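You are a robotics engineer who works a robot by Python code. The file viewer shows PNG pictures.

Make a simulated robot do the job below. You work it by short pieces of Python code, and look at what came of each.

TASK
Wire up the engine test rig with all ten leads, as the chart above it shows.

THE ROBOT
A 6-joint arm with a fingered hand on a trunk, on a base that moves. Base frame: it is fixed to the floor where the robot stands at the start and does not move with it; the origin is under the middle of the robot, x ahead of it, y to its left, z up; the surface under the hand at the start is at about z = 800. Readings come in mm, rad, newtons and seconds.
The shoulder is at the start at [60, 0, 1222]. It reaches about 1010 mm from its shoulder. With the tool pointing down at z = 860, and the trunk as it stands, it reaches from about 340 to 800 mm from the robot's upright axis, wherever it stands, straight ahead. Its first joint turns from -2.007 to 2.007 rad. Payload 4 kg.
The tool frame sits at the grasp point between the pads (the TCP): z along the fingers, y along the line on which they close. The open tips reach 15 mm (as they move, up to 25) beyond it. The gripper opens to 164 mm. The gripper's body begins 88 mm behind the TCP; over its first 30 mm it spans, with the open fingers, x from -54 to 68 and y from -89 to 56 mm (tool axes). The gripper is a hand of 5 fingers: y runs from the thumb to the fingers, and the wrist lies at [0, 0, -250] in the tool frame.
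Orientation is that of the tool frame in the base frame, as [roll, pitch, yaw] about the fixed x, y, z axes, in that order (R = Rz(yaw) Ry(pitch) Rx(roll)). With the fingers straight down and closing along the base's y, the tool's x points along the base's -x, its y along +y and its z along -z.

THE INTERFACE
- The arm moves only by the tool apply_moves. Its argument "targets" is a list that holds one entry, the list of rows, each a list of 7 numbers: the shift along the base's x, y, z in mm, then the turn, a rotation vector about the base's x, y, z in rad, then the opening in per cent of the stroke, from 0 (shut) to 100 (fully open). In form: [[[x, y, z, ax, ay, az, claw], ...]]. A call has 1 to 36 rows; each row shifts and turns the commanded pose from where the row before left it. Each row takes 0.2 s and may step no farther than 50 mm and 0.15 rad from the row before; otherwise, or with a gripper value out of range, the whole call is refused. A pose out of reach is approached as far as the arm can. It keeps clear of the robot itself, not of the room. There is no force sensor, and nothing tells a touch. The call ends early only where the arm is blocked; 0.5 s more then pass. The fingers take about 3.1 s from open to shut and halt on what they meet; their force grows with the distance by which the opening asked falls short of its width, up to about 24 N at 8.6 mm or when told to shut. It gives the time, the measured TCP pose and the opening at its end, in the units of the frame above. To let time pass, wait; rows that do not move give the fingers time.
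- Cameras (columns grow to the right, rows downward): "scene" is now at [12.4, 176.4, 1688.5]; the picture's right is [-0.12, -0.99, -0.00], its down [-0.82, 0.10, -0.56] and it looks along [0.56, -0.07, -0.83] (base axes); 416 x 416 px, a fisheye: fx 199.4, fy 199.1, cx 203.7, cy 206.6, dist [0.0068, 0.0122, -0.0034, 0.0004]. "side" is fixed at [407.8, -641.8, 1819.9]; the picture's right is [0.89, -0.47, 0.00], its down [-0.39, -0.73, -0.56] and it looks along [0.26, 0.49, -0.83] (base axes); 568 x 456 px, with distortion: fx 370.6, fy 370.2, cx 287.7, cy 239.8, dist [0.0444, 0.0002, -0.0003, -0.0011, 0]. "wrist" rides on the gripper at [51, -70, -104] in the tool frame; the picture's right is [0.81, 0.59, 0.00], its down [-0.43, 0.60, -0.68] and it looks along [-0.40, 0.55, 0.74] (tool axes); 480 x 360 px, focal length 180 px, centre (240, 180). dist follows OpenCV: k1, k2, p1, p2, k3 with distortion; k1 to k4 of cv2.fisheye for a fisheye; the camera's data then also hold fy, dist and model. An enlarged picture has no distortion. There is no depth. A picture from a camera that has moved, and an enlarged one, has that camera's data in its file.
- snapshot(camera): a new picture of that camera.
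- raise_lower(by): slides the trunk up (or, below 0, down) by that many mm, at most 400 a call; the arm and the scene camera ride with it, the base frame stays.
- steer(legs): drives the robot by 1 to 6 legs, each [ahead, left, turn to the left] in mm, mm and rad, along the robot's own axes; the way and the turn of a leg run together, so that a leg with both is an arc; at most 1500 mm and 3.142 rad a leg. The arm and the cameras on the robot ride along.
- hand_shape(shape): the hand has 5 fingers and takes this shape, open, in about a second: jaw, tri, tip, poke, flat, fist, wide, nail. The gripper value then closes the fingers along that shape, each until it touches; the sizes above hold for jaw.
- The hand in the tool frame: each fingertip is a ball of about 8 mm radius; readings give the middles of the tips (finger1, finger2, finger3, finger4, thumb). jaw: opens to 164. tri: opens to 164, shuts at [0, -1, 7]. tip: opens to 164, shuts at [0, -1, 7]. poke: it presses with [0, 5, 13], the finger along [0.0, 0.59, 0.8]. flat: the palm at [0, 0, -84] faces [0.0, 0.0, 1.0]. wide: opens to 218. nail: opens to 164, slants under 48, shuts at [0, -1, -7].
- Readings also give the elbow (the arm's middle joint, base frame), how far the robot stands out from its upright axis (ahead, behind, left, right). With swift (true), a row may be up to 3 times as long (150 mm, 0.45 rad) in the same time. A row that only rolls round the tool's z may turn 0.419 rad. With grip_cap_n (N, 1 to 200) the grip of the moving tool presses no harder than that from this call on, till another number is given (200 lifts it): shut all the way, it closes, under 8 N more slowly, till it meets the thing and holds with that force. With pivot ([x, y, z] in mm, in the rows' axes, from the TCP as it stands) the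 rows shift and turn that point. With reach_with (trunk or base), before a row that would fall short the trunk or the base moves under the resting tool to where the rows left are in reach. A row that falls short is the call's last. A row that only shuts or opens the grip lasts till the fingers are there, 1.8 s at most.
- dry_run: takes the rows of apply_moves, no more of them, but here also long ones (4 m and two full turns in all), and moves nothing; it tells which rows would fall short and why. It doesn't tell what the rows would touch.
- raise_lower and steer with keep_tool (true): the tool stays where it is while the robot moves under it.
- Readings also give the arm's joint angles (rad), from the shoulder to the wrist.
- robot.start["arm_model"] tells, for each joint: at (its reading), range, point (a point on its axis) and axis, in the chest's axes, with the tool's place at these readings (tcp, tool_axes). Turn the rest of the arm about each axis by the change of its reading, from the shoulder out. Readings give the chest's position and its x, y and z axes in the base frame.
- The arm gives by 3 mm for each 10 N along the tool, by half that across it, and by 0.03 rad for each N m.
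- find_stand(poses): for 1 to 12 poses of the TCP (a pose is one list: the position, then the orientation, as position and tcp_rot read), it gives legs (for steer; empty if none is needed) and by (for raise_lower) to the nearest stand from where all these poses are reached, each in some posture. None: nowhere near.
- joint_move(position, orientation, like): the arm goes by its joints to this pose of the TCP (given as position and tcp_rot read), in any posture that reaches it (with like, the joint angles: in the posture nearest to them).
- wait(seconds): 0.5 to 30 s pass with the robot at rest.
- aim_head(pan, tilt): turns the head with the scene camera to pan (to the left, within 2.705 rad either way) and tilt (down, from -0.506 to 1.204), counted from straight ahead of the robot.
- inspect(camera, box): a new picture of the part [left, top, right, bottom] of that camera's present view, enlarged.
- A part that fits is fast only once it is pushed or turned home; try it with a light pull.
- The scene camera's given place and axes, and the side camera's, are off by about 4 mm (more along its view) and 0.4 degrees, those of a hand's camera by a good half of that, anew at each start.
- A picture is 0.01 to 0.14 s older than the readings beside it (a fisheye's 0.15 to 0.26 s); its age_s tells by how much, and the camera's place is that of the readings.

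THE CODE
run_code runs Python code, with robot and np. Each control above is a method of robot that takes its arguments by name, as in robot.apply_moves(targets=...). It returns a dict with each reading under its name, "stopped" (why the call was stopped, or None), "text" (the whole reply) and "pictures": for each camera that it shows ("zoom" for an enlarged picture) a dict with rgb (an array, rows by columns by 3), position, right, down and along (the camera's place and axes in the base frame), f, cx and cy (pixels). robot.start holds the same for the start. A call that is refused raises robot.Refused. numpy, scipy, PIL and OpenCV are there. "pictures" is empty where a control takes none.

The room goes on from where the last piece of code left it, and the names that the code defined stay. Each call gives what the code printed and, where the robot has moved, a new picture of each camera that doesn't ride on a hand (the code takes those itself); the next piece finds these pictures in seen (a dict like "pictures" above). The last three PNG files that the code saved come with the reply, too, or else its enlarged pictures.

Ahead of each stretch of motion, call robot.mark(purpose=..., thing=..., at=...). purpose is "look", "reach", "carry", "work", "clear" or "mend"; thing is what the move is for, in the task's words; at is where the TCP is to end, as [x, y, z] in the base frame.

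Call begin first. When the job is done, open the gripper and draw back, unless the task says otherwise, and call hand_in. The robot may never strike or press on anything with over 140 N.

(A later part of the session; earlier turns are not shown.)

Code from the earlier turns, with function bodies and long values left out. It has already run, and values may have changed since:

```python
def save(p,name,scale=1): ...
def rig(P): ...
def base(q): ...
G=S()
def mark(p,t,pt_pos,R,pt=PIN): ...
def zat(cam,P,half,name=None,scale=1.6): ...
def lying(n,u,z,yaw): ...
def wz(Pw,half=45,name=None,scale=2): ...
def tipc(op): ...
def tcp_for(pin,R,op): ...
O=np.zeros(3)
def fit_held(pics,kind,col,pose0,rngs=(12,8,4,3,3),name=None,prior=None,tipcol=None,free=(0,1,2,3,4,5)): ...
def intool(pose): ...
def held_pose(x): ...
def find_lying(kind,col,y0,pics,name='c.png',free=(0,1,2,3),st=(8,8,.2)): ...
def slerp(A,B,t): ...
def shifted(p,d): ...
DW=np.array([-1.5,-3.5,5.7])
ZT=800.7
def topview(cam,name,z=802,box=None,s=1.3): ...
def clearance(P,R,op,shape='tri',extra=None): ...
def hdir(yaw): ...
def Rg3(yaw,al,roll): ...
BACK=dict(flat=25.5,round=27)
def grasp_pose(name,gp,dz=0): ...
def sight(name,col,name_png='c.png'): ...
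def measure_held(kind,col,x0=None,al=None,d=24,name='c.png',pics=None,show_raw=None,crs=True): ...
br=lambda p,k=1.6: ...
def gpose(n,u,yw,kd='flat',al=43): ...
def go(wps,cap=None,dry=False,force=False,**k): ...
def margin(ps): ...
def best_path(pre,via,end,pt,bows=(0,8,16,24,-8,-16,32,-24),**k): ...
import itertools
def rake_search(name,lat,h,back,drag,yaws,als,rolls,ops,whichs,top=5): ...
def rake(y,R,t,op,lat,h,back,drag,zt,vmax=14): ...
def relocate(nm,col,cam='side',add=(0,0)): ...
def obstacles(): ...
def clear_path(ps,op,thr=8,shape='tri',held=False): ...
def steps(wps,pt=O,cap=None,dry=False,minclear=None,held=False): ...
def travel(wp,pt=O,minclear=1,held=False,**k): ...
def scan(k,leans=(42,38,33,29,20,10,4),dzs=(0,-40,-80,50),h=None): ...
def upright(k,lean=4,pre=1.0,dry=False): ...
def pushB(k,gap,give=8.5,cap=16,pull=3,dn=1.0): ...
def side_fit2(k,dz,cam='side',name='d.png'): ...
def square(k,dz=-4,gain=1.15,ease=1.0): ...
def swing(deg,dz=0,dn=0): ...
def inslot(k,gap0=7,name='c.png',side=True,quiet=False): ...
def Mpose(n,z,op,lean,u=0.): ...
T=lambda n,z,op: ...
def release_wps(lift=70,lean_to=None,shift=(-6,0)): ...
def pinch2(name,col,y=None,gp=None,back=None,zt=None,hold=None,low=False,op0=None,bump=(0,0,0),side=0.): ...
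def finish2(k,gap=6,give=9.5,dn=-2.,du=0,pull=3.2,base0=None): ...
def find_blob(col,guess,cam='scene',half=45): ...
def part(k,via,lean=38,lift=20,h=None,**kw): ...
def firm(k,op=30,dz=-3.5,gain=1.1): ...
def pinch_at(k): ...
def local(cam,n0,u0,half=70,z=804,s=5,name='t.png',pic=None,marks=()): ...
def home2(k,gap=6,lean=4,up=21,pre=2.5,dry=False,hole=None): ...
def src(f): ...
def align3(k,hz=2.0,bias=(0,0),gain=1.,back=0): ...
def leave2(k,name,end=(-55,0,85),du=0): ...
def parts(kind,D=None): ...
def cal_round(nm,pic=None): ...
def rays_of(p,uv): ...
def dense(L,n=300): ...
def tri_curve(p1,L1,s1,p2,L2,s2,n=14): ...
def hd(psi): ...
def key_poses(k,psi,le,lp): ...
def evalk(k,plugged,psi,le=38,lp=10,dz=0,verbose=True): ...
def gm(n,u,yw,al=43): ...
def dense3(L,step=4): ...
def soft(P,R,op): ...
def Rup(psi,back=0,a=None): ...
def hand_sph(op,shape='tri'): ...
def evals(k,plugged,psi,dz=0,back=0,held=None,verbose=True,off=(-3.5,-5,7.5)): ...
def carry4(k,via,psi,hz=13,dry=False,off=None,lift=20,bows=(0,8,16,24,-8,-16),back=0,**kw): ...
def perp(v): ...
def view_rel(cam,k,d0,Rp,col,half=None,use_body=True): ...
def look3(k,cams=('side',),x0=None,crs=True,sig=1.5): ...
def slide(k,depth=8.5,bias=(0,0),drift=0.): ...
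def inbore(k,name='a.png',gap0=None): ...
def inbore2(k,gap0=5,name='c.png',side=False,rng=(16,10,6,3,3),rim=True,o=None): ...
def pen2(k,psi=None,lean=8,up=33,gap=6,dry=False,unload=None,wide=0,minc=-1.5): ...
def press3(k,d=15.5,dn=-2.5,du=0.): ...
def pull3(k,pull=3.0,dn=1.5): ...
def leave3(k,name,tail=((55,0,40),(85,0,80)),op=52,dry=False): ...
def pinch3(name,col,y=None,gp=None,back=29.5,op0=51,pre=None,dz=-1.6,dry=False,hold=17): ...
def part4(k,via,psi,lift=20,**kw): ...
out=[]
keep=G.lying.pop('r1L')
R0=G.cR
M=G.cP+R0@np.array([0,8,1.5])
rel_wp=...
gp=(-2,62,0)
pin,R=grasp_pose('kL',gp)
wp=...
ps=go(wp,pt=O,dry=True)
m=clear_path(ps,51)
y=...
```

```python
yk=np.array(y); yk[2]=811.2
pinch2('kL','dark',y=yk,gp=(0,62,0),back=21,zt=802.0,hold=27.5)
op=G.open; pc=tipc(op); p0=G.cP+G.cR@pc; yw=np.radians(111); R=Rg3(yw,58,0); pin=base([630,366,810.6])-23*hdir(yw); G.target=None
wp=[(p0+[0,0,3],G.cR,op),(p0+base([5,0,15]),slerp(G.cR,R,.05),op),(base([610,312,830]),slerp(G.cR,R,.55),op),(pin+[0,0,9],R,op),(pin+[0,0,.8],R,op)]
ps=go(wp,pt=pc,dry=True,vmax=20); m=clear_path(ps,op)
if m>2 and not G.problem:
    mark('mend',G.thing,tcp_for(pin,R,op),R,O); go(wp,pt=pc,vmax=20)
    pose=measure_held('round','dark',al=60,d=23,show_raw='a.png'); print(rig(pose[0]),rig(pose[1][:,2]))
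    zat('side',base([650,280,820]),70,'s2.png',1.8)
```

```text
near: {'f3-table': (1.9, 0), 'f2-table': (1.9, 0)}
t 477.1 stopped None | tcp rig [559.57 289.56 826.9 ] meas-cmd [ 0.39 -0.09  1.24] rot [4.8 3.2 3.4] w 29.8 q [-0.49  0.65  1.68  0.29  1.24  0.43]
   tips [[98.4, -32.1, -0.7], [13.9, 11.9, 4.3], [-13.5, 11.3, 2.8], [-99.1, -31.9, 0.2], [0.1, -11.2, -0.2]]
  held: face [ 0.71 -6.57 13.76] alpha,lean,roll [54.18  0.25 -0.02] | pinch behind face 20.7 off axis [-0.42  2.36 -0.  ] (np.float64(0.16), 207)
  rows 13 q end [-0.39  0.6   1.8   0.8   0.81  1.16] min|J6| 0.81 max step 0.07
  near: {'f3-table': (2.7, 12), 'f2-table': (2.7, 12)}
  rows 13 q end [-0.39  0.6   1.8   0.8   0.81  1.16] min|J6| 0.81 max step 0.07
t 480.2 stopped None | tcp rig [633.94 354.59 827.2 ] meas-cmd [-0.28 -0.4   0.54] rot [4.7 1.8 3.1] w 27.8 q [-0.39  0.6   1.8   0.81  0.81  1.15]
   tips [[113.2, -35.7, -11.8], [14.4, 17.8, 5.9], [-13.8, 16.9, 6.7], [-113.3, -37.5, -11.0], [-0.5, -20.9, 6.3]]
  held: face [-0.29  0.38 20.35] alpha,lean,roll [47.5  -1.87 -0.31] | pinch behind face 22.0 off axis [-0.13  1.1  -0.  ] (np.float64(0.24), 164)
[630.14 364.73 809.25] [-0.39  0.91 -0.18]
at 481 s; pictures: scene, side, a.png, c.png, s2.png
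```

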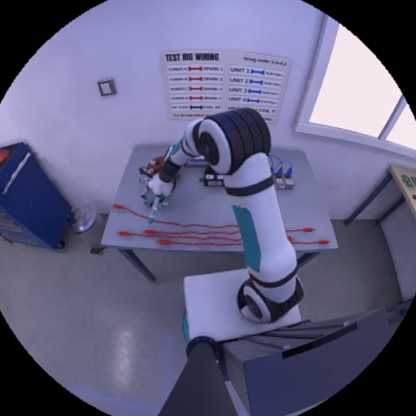

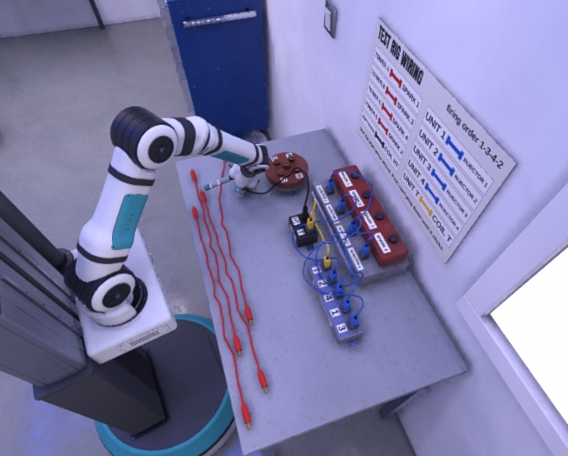

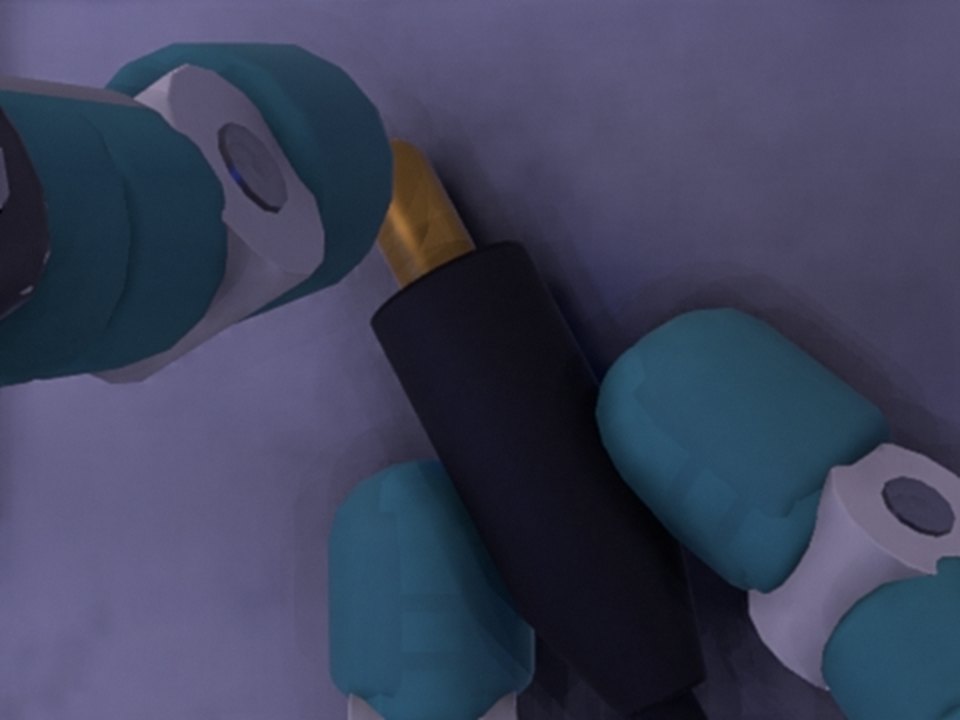

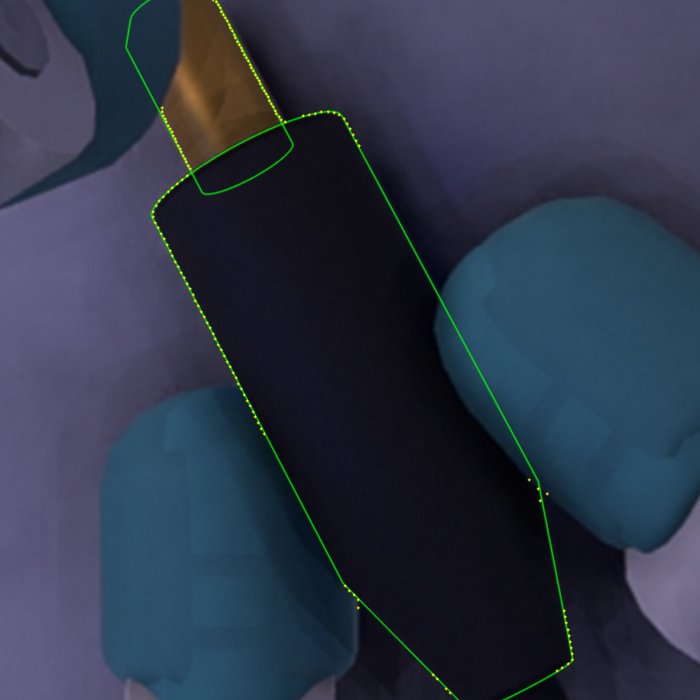

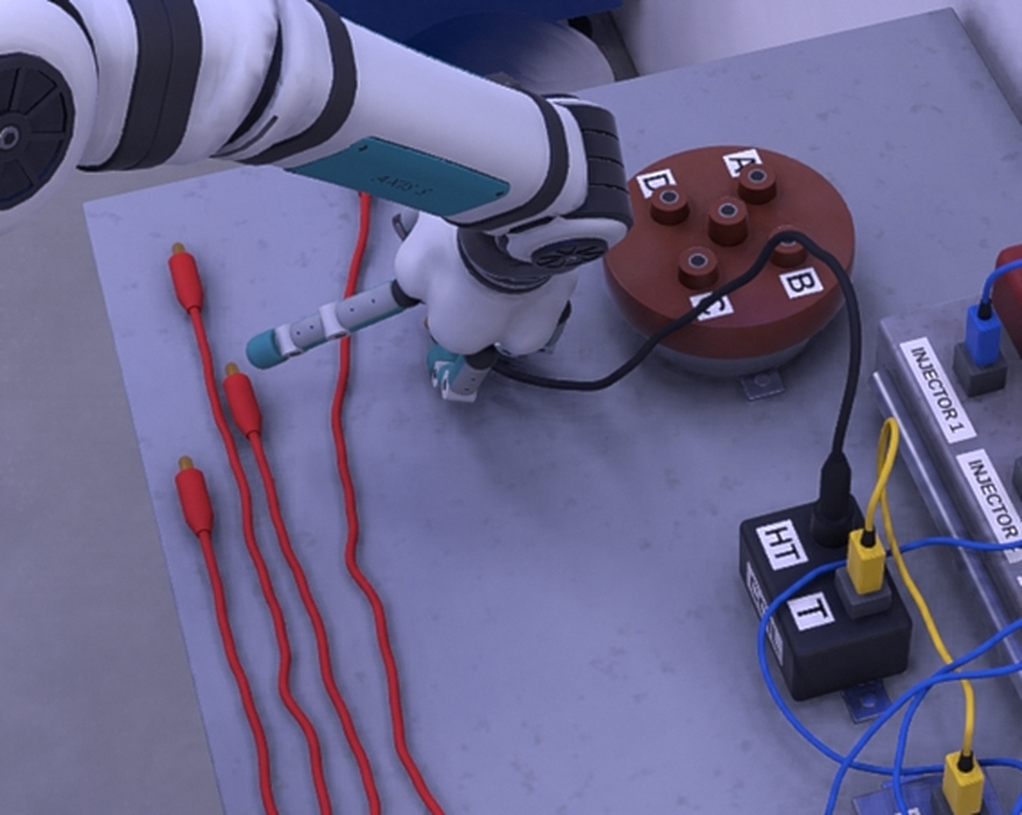

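```python
R0=G.cR; M=G.cP+R0@tipc(G.open)
wp=[(tcp_for(M+[0,0,-.8],R0,33),R0,37),(tcp_for(M+[0,0,1],R0,45),R0,47),(tcp_for(M+[0,0,16],R0,51),R0,51)]
mark('clear',G.thing,wp[-1][0],R0,O); steps(wp,pt=O)
G.lying['kL']=(630,365,np.radians(113),'round'); G.thing='red lead for TOWER A - SPARK 1'; BACK['round']=23; gp=(3,43,0); G.gp=gp; G.target='r1L'; pin,R=grasp_pose('r1L',gp)
wp=best_path([(G.cP+base([-5,8,22]),slerp(G.cR,R,.05),51)],[(base([612,450,888]),.6)],[(tcp_for(pin+[0,0,24],R,51),R,51)],O,bows=(0,8,-8))
ps=go(wp,pt=O,dry=True); m=clear_path(ps,51)
if m>2 and not G.problem:
    mark('reach',G.thing,tcp_for(pin,R,51),R,O); go(wp,pt=O); y=sight('r1L','red'); print(y); zat('side',base([650,280,820]),70,'s2.png',1.8)
```

```text
t 481.8 stopped None | tcp rig [631.97 361.37 849.7 ] meas-cmd [ 0.64 -1.15  2.  ] rot [ 5.5 -0.   3.2] w 54.9 q [-0.4   0.56  1.79  0.78  0.84  1.2 ]
   tips [[113.2, -35.7, -11.8], [15.7, 29.1, 4.7], [-17.0, 31.2, 4.7], [-113.3, -37.5, -11.0], [-0.1, -32.7, 6.9]]
  bow 0 margin 0.57 min|J6| 0.39 step 0.18
  rows 8 q end [-0.68  0.63  1.79  1.62  0.39  1.12] min|J6| 0.39 max step 0.18
t 484.0 stopped None | tcp rig [618.38 529.69 855.6 ] meas-cmd [ 1.48 -1.04 -0.99] rot [ 3.3 -5.7 -0.8] w 51.4 q [-0.68  0.62  1.8   1.64  0.39  1.1 ]
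   tips [[113.2, -35.7, -11.8], [20.4, 27.3, 5.9], [-19.7, 27.0, 6.3], [-113.3, -37.5, -11.0], [-0.1, -32.7, 6.9]]
  plug [623.32 538.02 811.76] yaw deg 75.2 res 0.1 n 134
[623.32 538.02 811.76   1.31]
at 484 s; pictures: scene, side, a.png, c.png, s2.png
```

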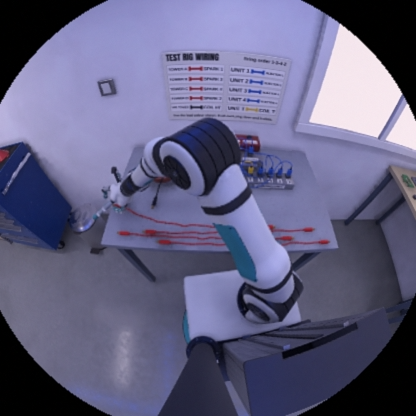

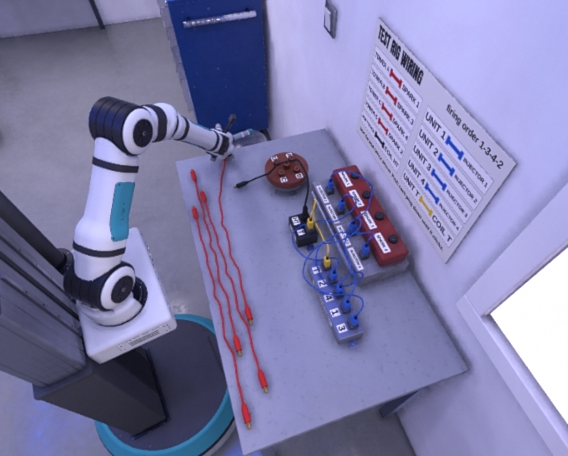

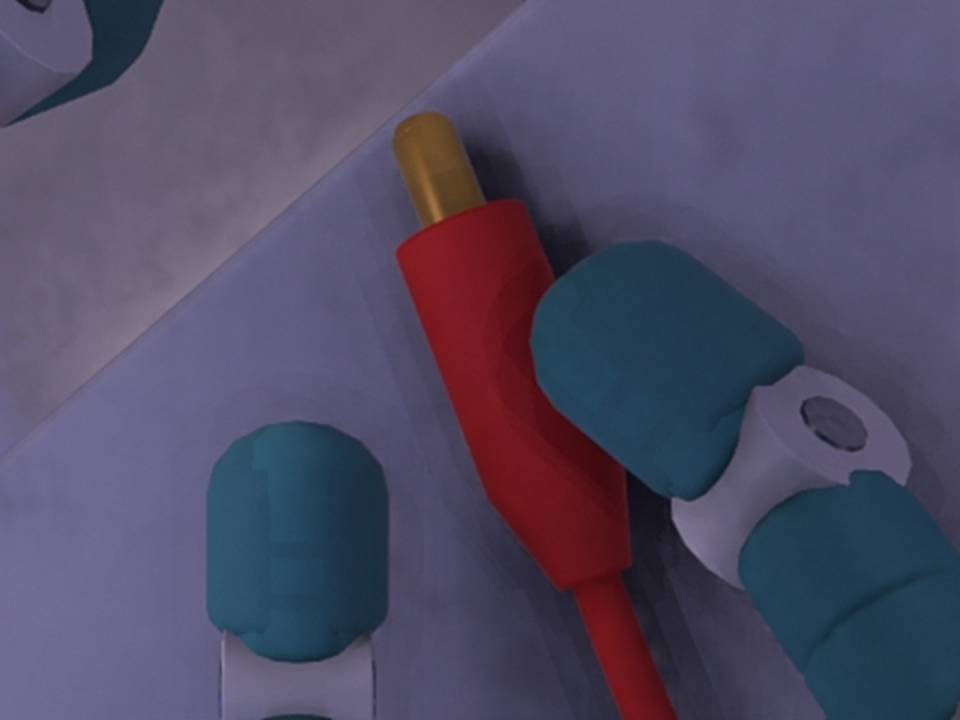

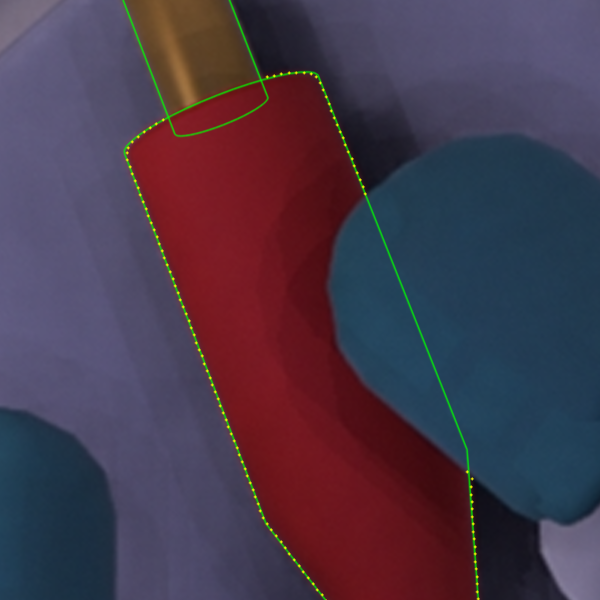

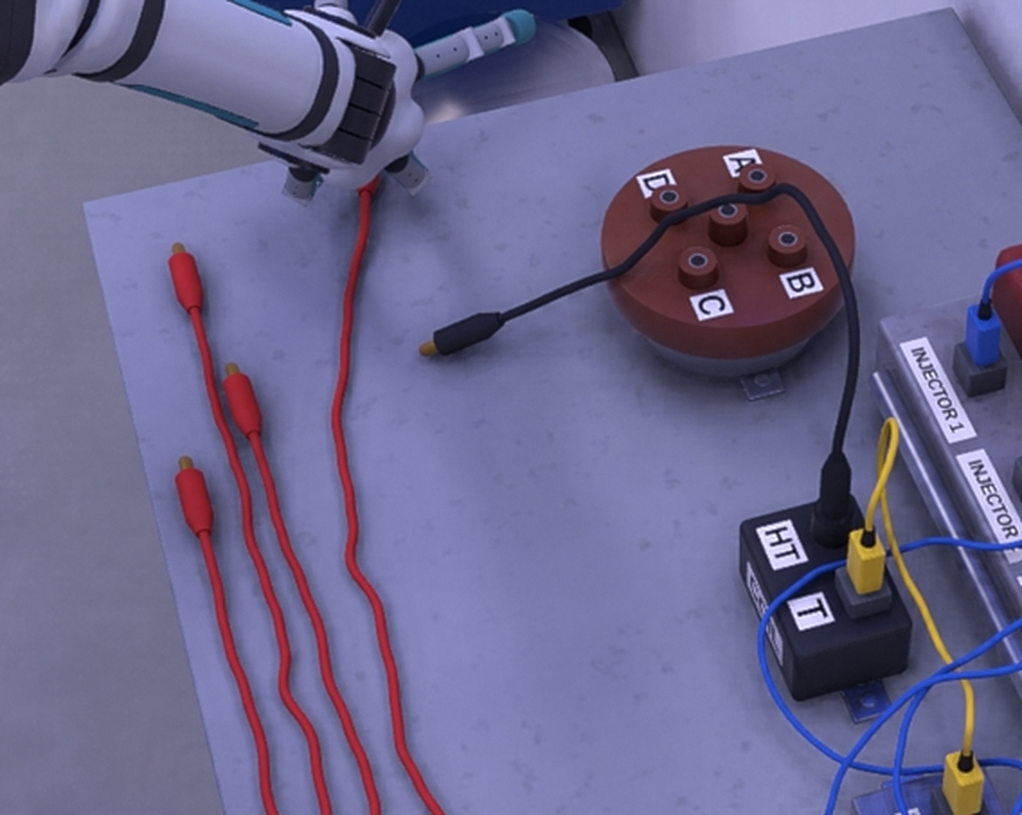

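```python
pinch3('r1L','red',gp=(2,43,0),back=23.5)
if abs(G.hx[4])<6 and G.hx[3]<48:
    part4('A',[((625,530,905),.12),((650,490,1010),.45),((715,440,1050),.8)],0,lift=(0,2,24))
    zat('scene',base([700,290,880]),60,'a.png',1.9); zat('side',base([680,250,900]),80,'s2.png',1.8)
    pose=measure_held('round','red',x0=G.hx)
```

```text
near: {'f3-table': (0.9, 3), 'f2-table': (0.9, 3)}
t 486.6 stopped None | tcp rig [620.18 518.83 824.4 ] meas-cmd [ 2.08  0.09 -0.14] rot [ 3.1 -5.8 -0.9] w 22.3 q [-0.68  0.66  1.83  1.85  0.39  0.9 ]
   tips [[94.0, -30.1, 2.6], [14.2, 7.8, 3.5], [-12.2, 6.2, 3.0], [-96.7, -31.9, 1.1], [-0.1, -5.5, -2.1]]
  held: face [ 1.97 -7.28 22.56] alpha,lean,roll [36.41  2.02  0.12] | pinch behind face 24.0 off axis [-0.13  0.03 -0.  ] (np.float64(0.2), 225)
  face [624.86 539.26 814.58] tips in plug [array([ 13.1,   0.8, -23.8]), array([-13.3,  -0.7, -24.2]), array([ -1.4, -13.2, -21. ])]
  rows 17 q end [-0.72  0.48  1.25 -0.34  1.11  1.33] min|J6| 0.37 max step 0.35
t 490.5 stopped None | tcp rig [ 715.07  429.48 1087.6 ] meas-cmd [ 1.69 -0.88  0.77] rot [0.7 2.8 6. ] w 19.6 q [-0.72  0.47  1.25 -0.33  1.11  1.32]
   tips [[89.4, -29.8, 4.4], [15.3, 14.3, 6.7], [-12.5, 10.1, 5.4], [-89.6, -28.6, 5.1], [0.0, -12.0, 4.1]]
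  held: face [ 10.07 -10.08  19.74] alpha,lean,roll [63.23 19.21  0.54] | pinch behind face 27.5 off axis [ 0.36 -2.19 -0.  ] (np.float64(0.16), 264)
at 492 s; pictures: scene, side, a.png, s2.png, c.png
```

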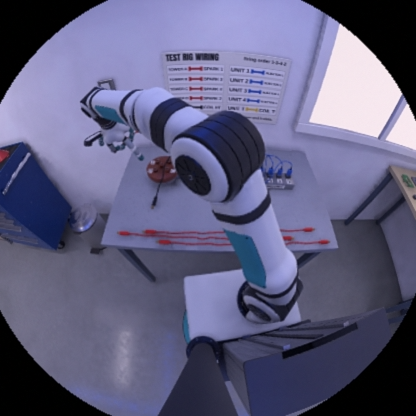

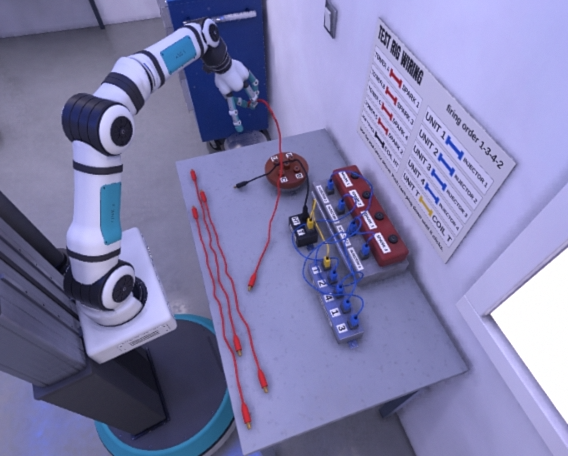

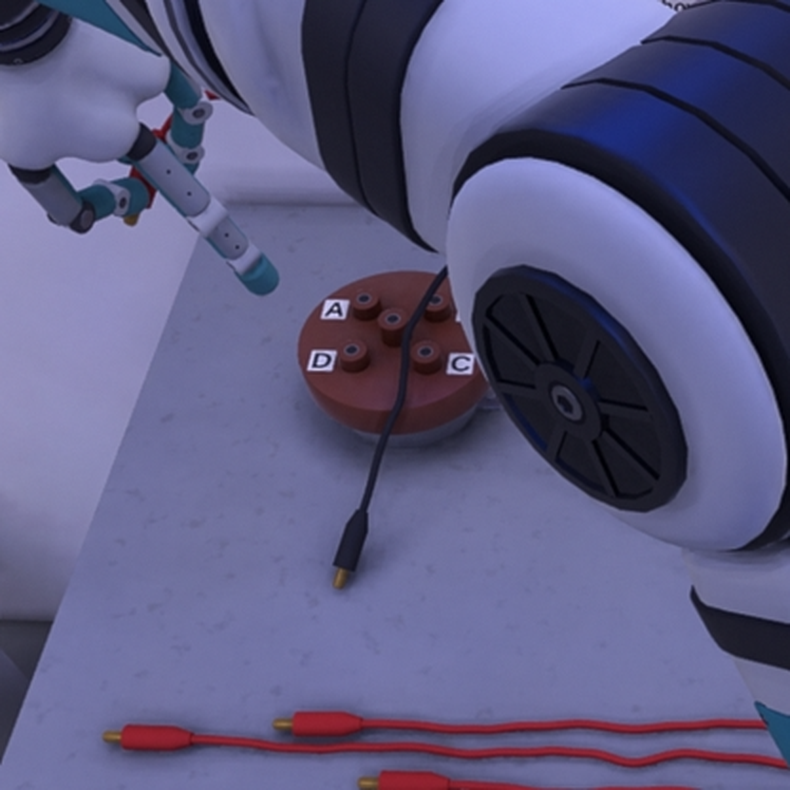

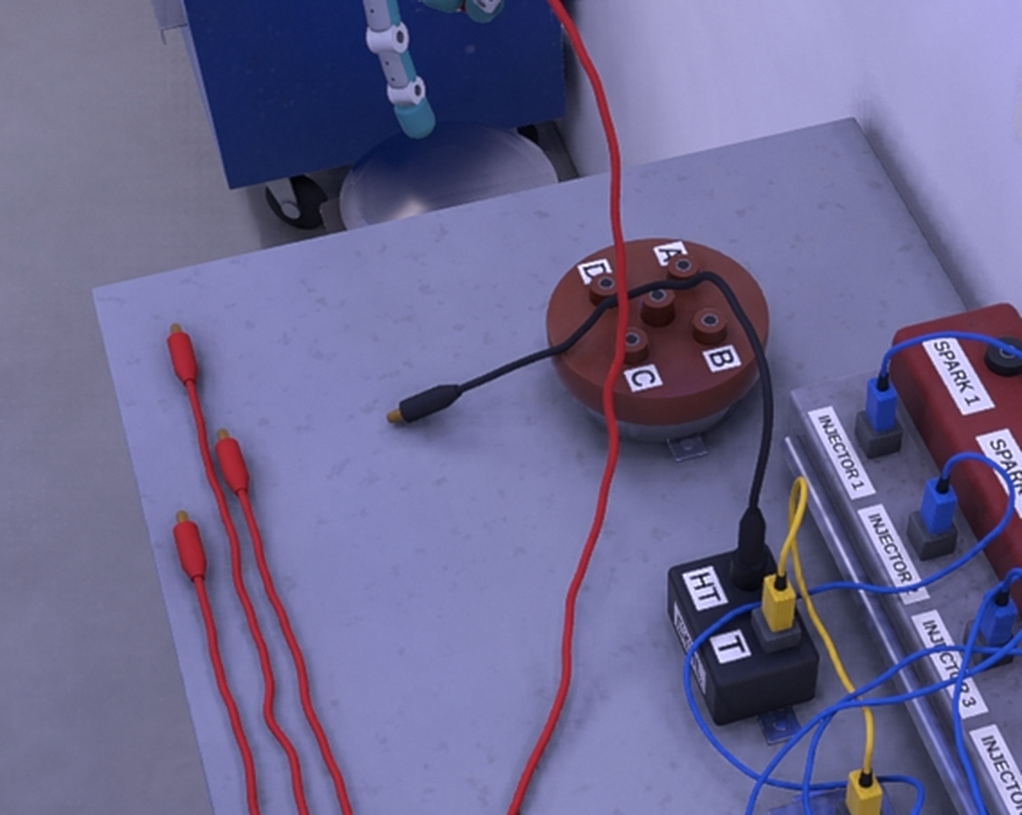

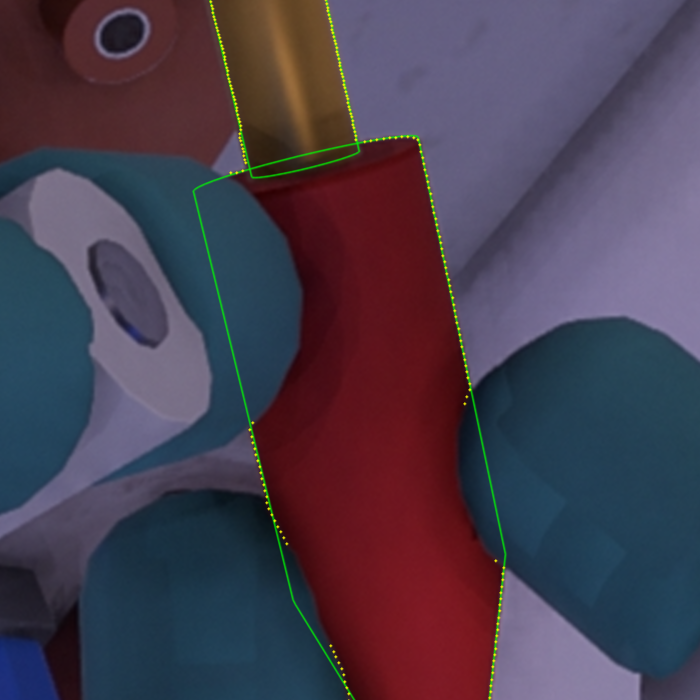

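```python
pS=shifted(zat('scene',base([700,290,880]),60),DW); pD=shifted(zat('side',base([680,250,900]),80),DW)
pose=measure_held('round','red',x0=G.hx,crs=False,name=None)
G.held=intool(held_pose(G.hx+[-1,0,0,-1,-3,0]))
ps=carry4('A',[((790,390,985),.6)],-12,hz=18,off=(-2.5,-4,8),lift=0,bows=(0,),back=11)
if ps is None:
    look3('A'); zat('side',base([760,280,920]),62,'s2.png',1.8)
bk=tri_curve(pS,[(362,510),(375,470),(392,420),(403,390),(406,345),(420,305),(445,270)],1.9,pD,[(460,388),(510,365),(560,347),(600,312),(650,288),(705,275),(735,300),(765,380),(762,460),(753,510)],1.8,n=9); print(bk.round(0))
```

```text
held: face [ 13.27 -11.77  14.77] alpha,lean,roll [87.44 26.97 -0.03] | pinch behind face 27.1 off axis [ 0.47 -7.65 -0.  ] (np.float64(0.21), 226)
  bow 0 margin 0.31 min|J6| 0.97 step 0.17
  rows 11 q end [-0.74  0.79  1.6  -1.72  1.09  1.94] min|J6| 0.97 max step 0.17
  near: {'th-D': (7.3, 9)}
  soft []
  rows 11 q end [-0.74  0.79  1.6  -1.72  1.09  1.94] min|J6| 0.97 max step 0.17
t 498.8 stopped None | tcp rig [824.99 355.43 934.5 ] meas-cmd [1.68 0.67 0.24] rot [-4.6  9.4  0.8] w 17.9 q [-0.74  0.78  1.6  -1.71  1.08  1.93]
   tips [[105.2, -34.3, -4.3], [12.9, 15.2, 7.5], [-13.1, 10.7, 6.8], [-106.8, -34.1, -5.2], [0.4, -14.6, 5.8]]
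  held: face [ 12.65 -12.11  15.92] alpha,lean,roll [86.15 25.56  0.06] | pinch behind face 28.6 off axis [-0.47 -7.07 -0.  ] (np.float64(0.22), 223)
  NO RIM 0 [-2.   -5.25  8.  ]
   side moves it by [-1.21 -3.69] sigma [0.26 0.3 ] edges 0 68 rim 40
  wrist alone [ 0.85  0.21 17.14] rim 0 prior [ 0.85  0.21 17.14] | tip - hole [ 0.58  2.97 19.81] misfit 0.9 tilt n,u [-10.7   3.5] off [-2.23 -6.76  5.33]
[[661. 342. 832.   3.]
 [677. 334. 847.   0.]
 [695. 326. 861.   0.]
 [716. 320. 871.   0.]
 [733. 312. 885.   0.]
 [750. 310. 901.   0.]
 [767. 304. 916.   0.]
 [780. 294. 932.   0.]
 [789. 279. 950.   0.]]
at 499 s; pictures: scene, side, c.png, a.png, s2.png
```

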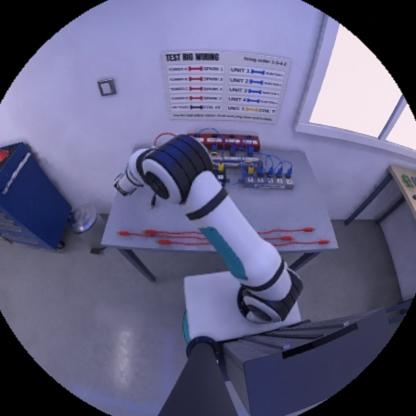

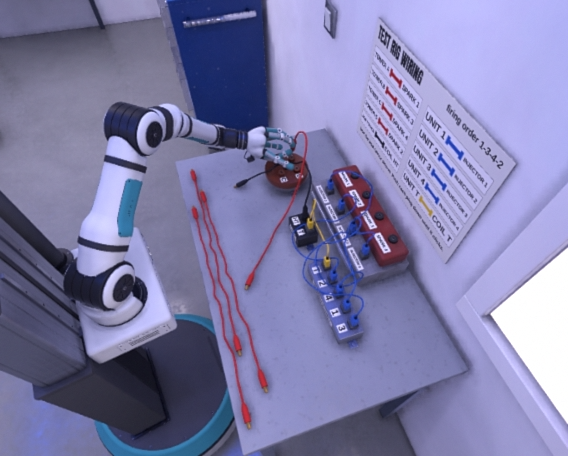

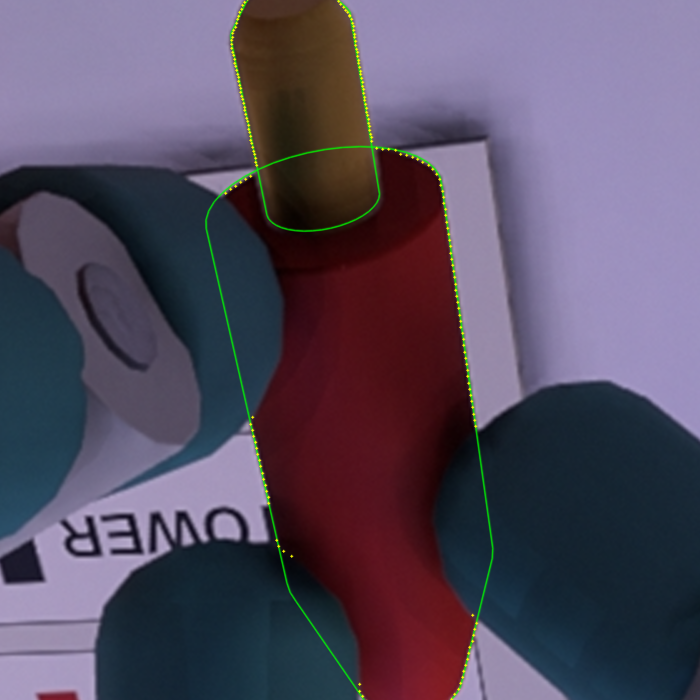

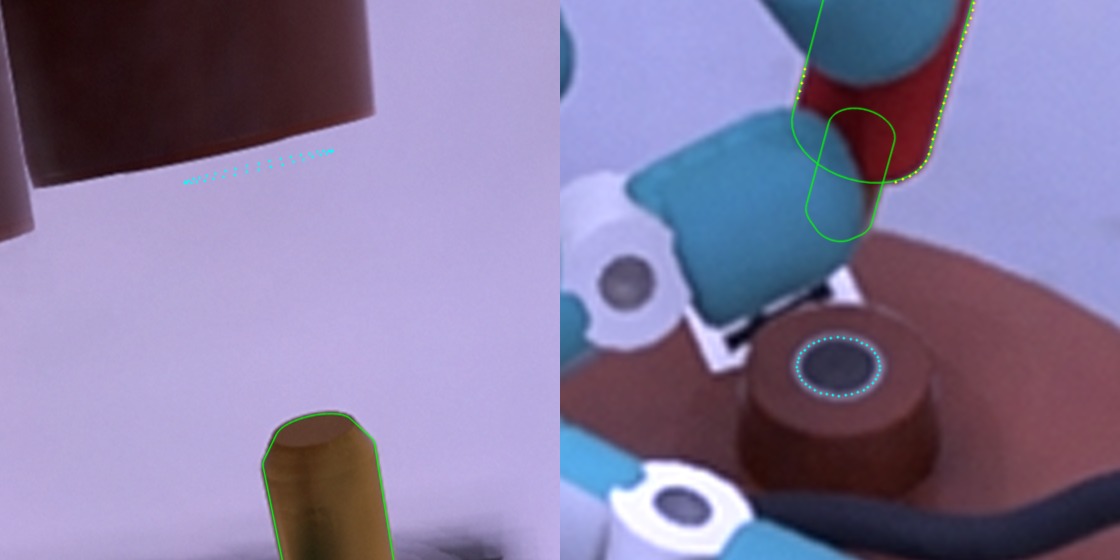

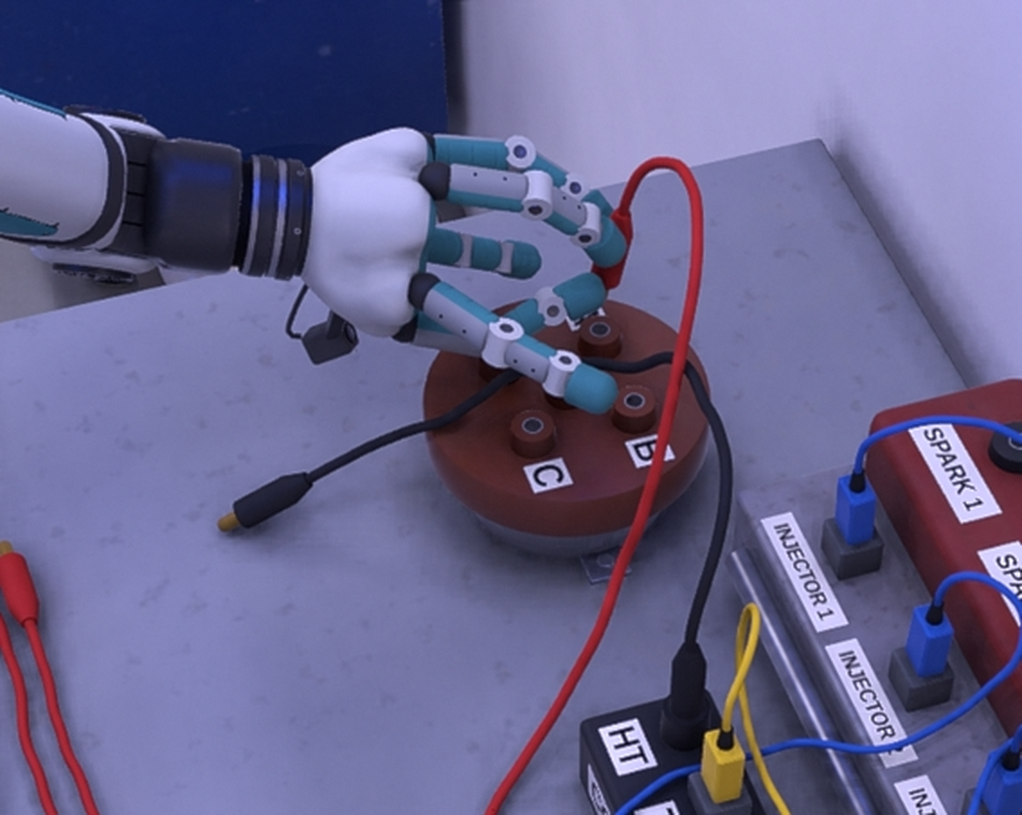

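```python
R=Rg3(np.radians(95),45,0); pc=np.array([0,13,7.]); pin=base([648,500,ZT+13]); op=G.open; G.target=None; p0=G.cP+G.cR@pc
wp=best_path([(p0+base([-4,6,22]),slerp(G.cR,R,.08),op)],[(base([770,430,975]),.45),(base([680,490,900]),.88)],[(pin+[0,0,24],R,op),(pin+[0,0,1],R,op)],pc,bows=(0,8,-8,16,24))
ps=go(wp,pt=pc,dry=True); m=clear_path(ps,22,held=True)
if m>-1 and not G.problem:
    mark('mend',G.thing,pin-R@pc,R,O); go(wp,pt=pc)
    save(br(wz(pin+[0,0,0],60),1.3),'a.png',1.5); zat('side',base([650,330,830]),75,'s2.png',1.7)
```

```text
bow 16 margin 0.34 min|J6| 0.60 step 0.20
  rows 25 q end [-0.55  0.75  1.63  1.25  0.65  1.18] min|J6| 0.6 max step 0.2
  near: {'plug-table': (3.4, 24), 'f3-table': (3.7, 24), 'f2-table': (3.7, 24)}
  rows 25 q end [-0.55  0.75  1.63  1.25  0.65  1.18] min|J6| 0.6 max step 0.2
t 504.5 stopped None | tcp rig [648.56 504.23 831.4 ] meas-cmd [0.93 0.   2.56] rot [ 4.5 -3.6 -2.6] w 18.4 q [-0.55  0.74  1.64  1.26  0.65  1.17]
   tips [[107.5, -34.6, -6.8], [9.6, 9.9, 5.7], [-13.2, 14.2, 8.4], [-112.3, -36.6, -10.7], [-0.3, -16.4, 5.7]]
at 505 s; pictures: scene, side, a.png, s2.png
```

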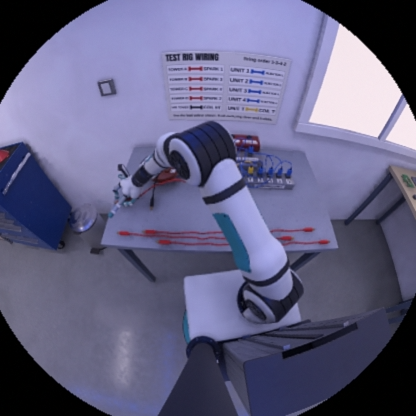

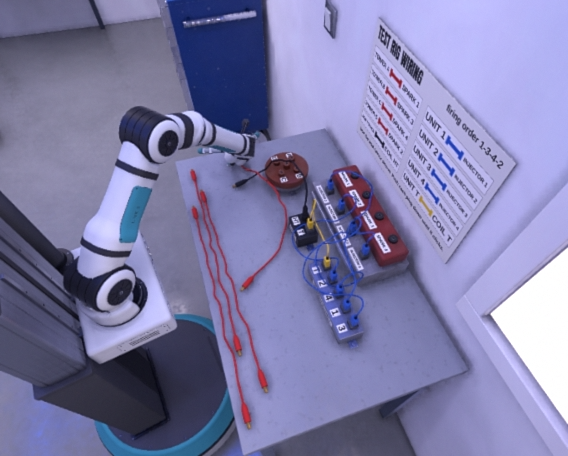

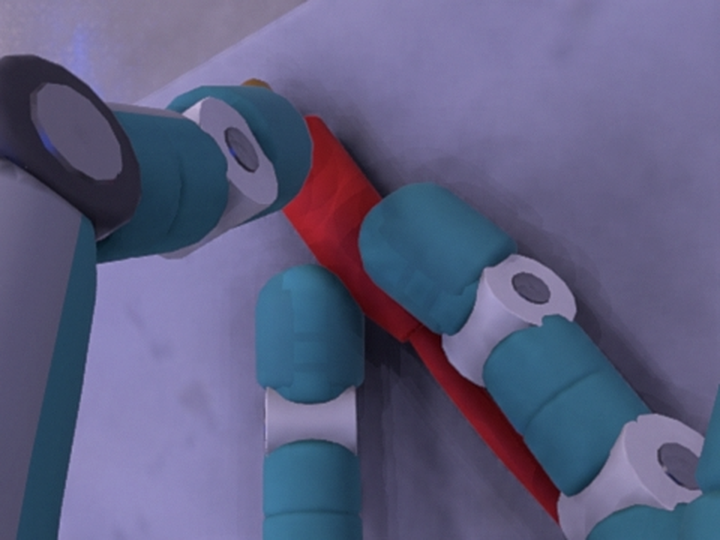

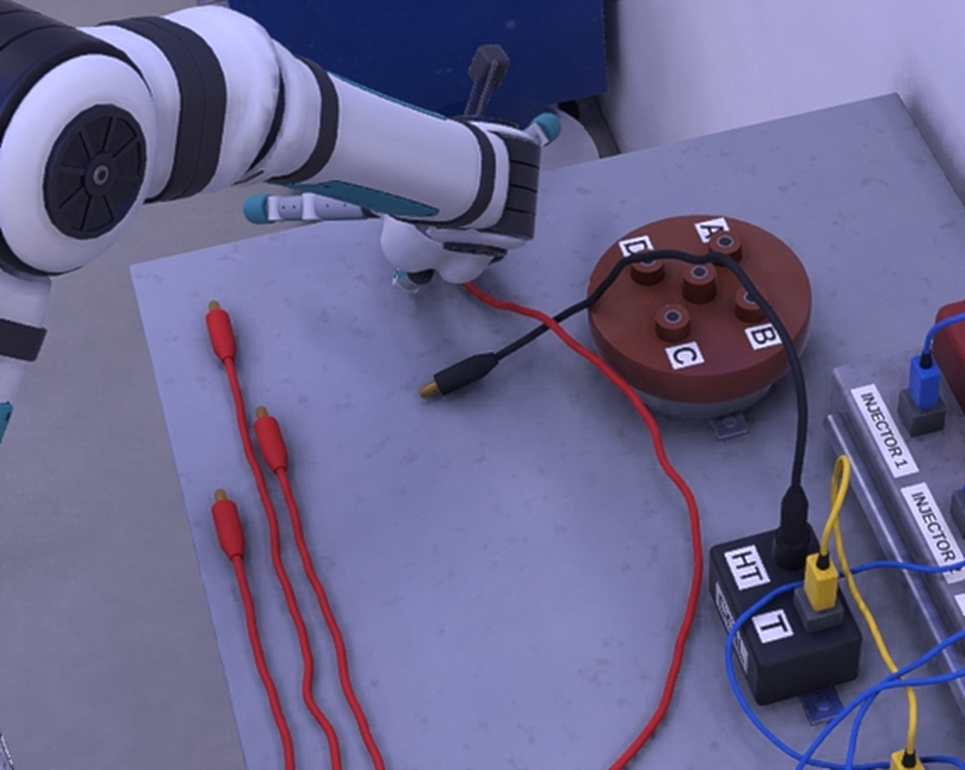

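```python
pic=wz(base([645,505,811]),45); y=find_lying('round','red',[641,526,811,np.radians(105)],[pic],name='c.png',free=(0,1,2,3),st=(4,4,.15))
F,Rp=lying(*y); print([((G.cP+G.R@t-F)@Rp).round(1) for t in G.tips[[1,2,4]]]); topview('side','b.png');
```

```text
numpy/_core/fromnumeric.py:3860: RuntimeWarning: Mean of empty slice.
  return _methods._mean(a, axis=axis, dtype=dtype,
numpy/_core/_methods.py:144: RuntimeWarning: invalid value encountered in scalar divide
  ret = ret.dtype.type(ret / rcount)
  plug [637.73 523.68 811.  ] yaw deg 124.2 res nan n 0
[array([ -4.2,   6.8, -28.9]), array([ 16.2,   1.8, -18.7]), array([-4.6, 25.5, -7.9])]
at 508 s; pictures: c.png, b.png
```

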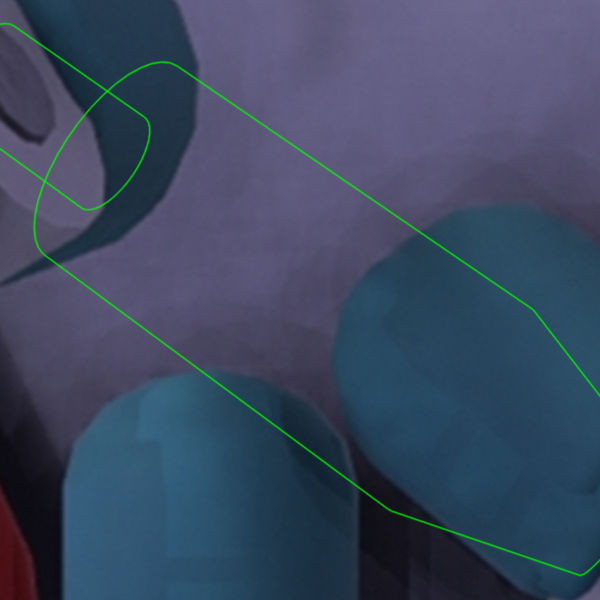

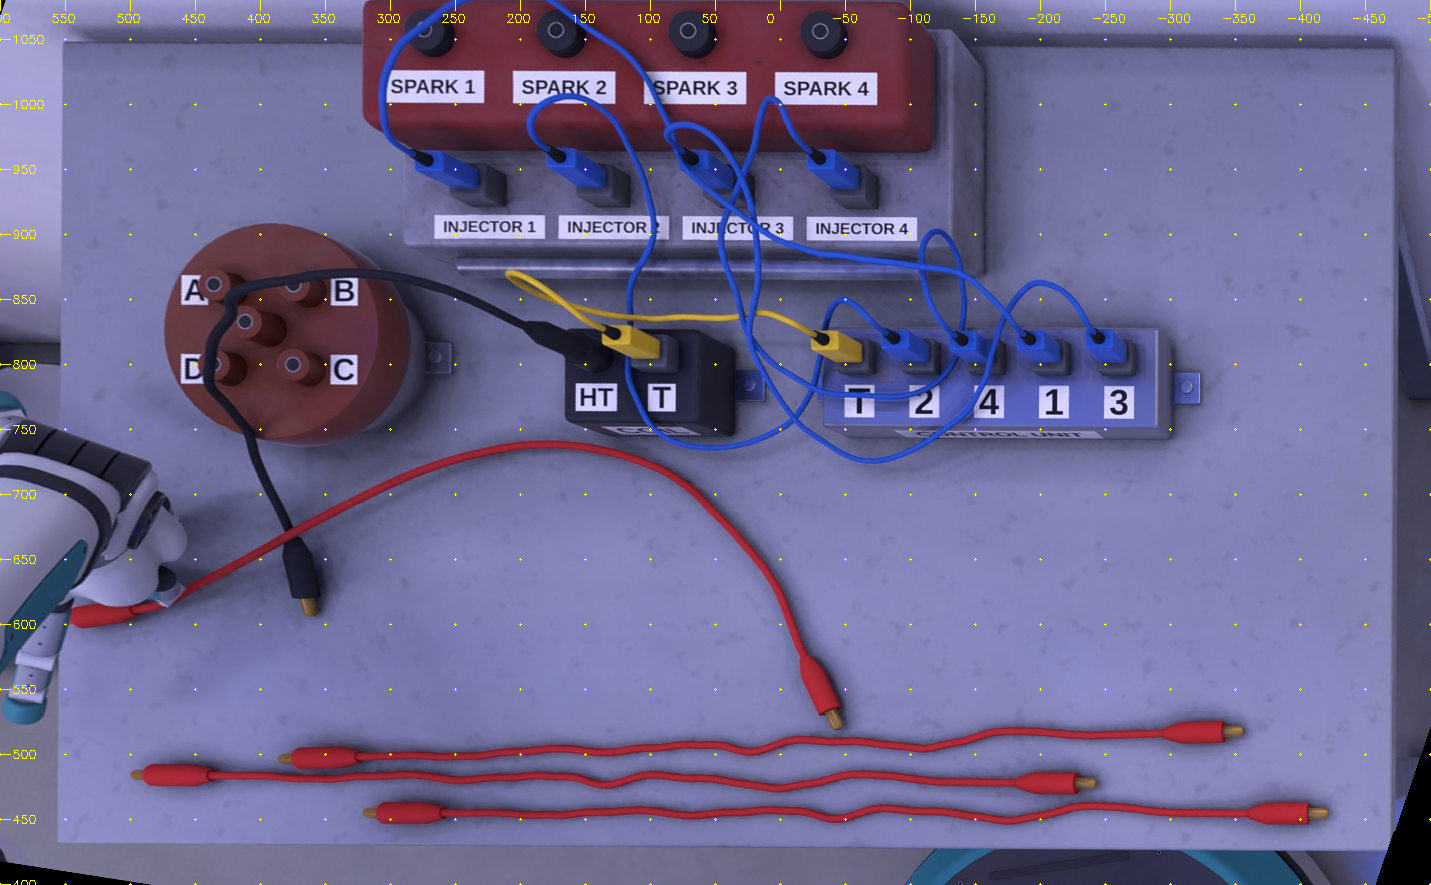

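```python
G.lying['r1L']=(603,546,np.radians(97),'round'); G.lying['kL']=(620,365,np.radians(190),'round'); BACK['round']=24.5; gp=(0,43,0); G.gp=gp; G.target='r1L'; pin,R=grasp_pose('r1L',gp)
wp=[(G.cP+base([-2,4,17]),slerp(G.cR,R,.2),34),(tcp_for(pin+base([14,-3,27]),R,51),R,49),(tcp_for(pin+[0,0,24],R,51),R,51)]
ps=go(wp,pt=O,dry=True,vmax=25); m=clear_path(ps,51)
mark('mend',G.thing,tcp_for(pin,R,51),R,O); go(wp,pt=O,vmax=25); y=sight('r1L','red'); print(y)
```

```text
rows 6 q end [-0.63  0.69  1.67  1.3   0.64  1.18] min|J6| 0.64 max step 0.03
  near: {'f3-table': (0.8, 0), 'f2-table': (0.8, 0)}
t 509.6 stopped None | tcp rig [604.77 533.23 856.5 ] meas-cmd [ 0.42 -1.72 -0.09] rot [ 4.7 -3.4  0.5] w 49.3 q [-0.62  0.69  1.68  1.32  0.64  1.16]
   tips [[107.5, -34.6, -6.8], [19.2, 27.0, 6.2], [-19.0, 25.9, 7.2], [-112.3, -36.6, -10.7], [-0.3, -32.6, 7.4]]
  plug [609.09 532.69 815.33] yaw deg 93.2 res 0.08 n 138
[609.09 532.69 815.33   1.63]
at 510 s; pictures: scene, side, a.png, c.png
```

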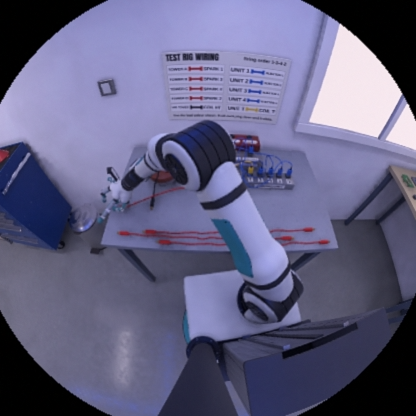

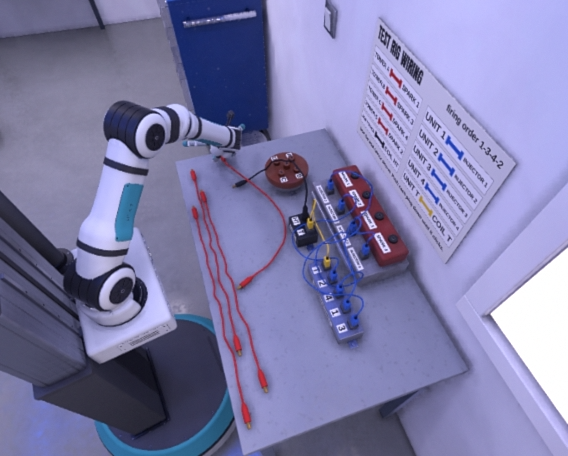

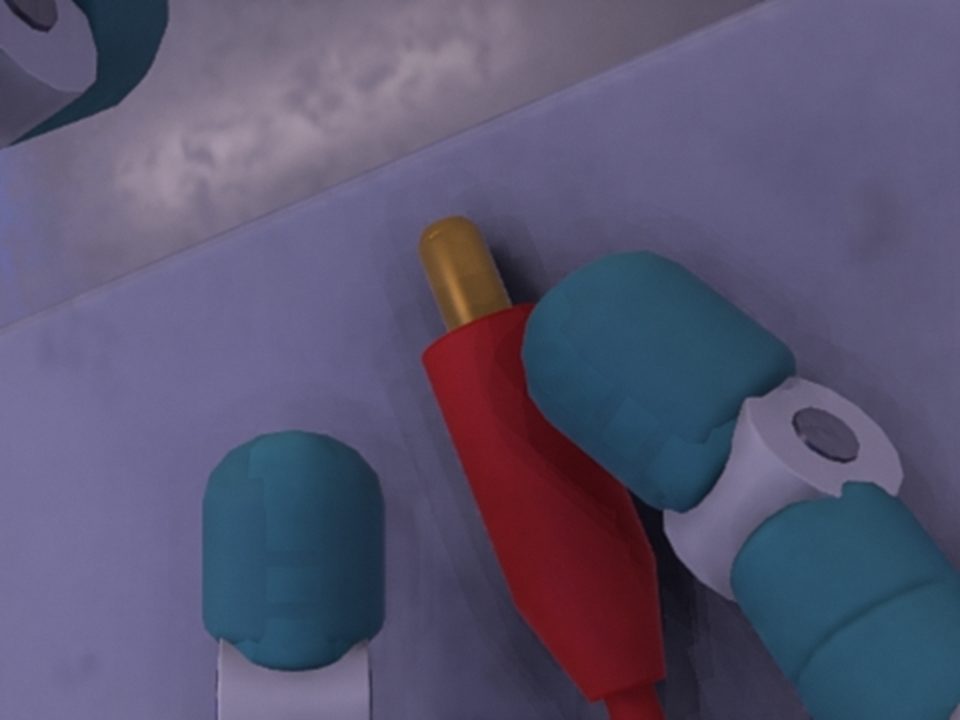

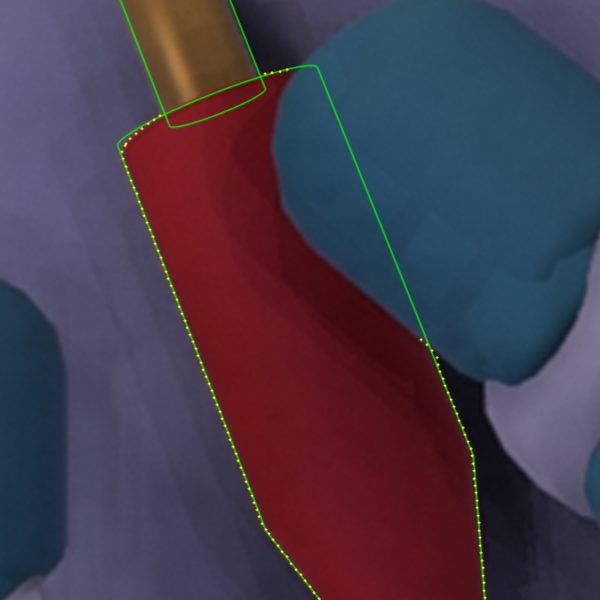

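```python
def sight6(name,col,y):
    a0=hdir(y[3]); pic=wz(base(y[:3])-14*a0,48); pose=fit_held([pic],'round',col,lying(*y),rngs=(8,5,3,3),name='c.png',tipcol='gold',free=(0,1,2,3,4)); a=rig(pose[1][:,2]); F=rig(pose[0])
    print('  face',F,'yaw %.1f pitch %.1f'%(np.degrees(np.arctan2(a[1],a[0])),np.degrees(np.arcsin(a[2]))),'axis height at the pinch',(F-a*25)[2].round(1),G.fitres); return np.r_[F,np.arctan2(a[1],a[0])],np.degrees(np.arcsin(a[2]))
y6,pt6=sight6('r1L','red',y)
```

```text
face [607.64 532.42 811.1 ] yaw 95.7 pitch -7.1 axis height at the pinch 814.2 (np.float64(0.15), 206)
at 510 s; pictures: c.png
```

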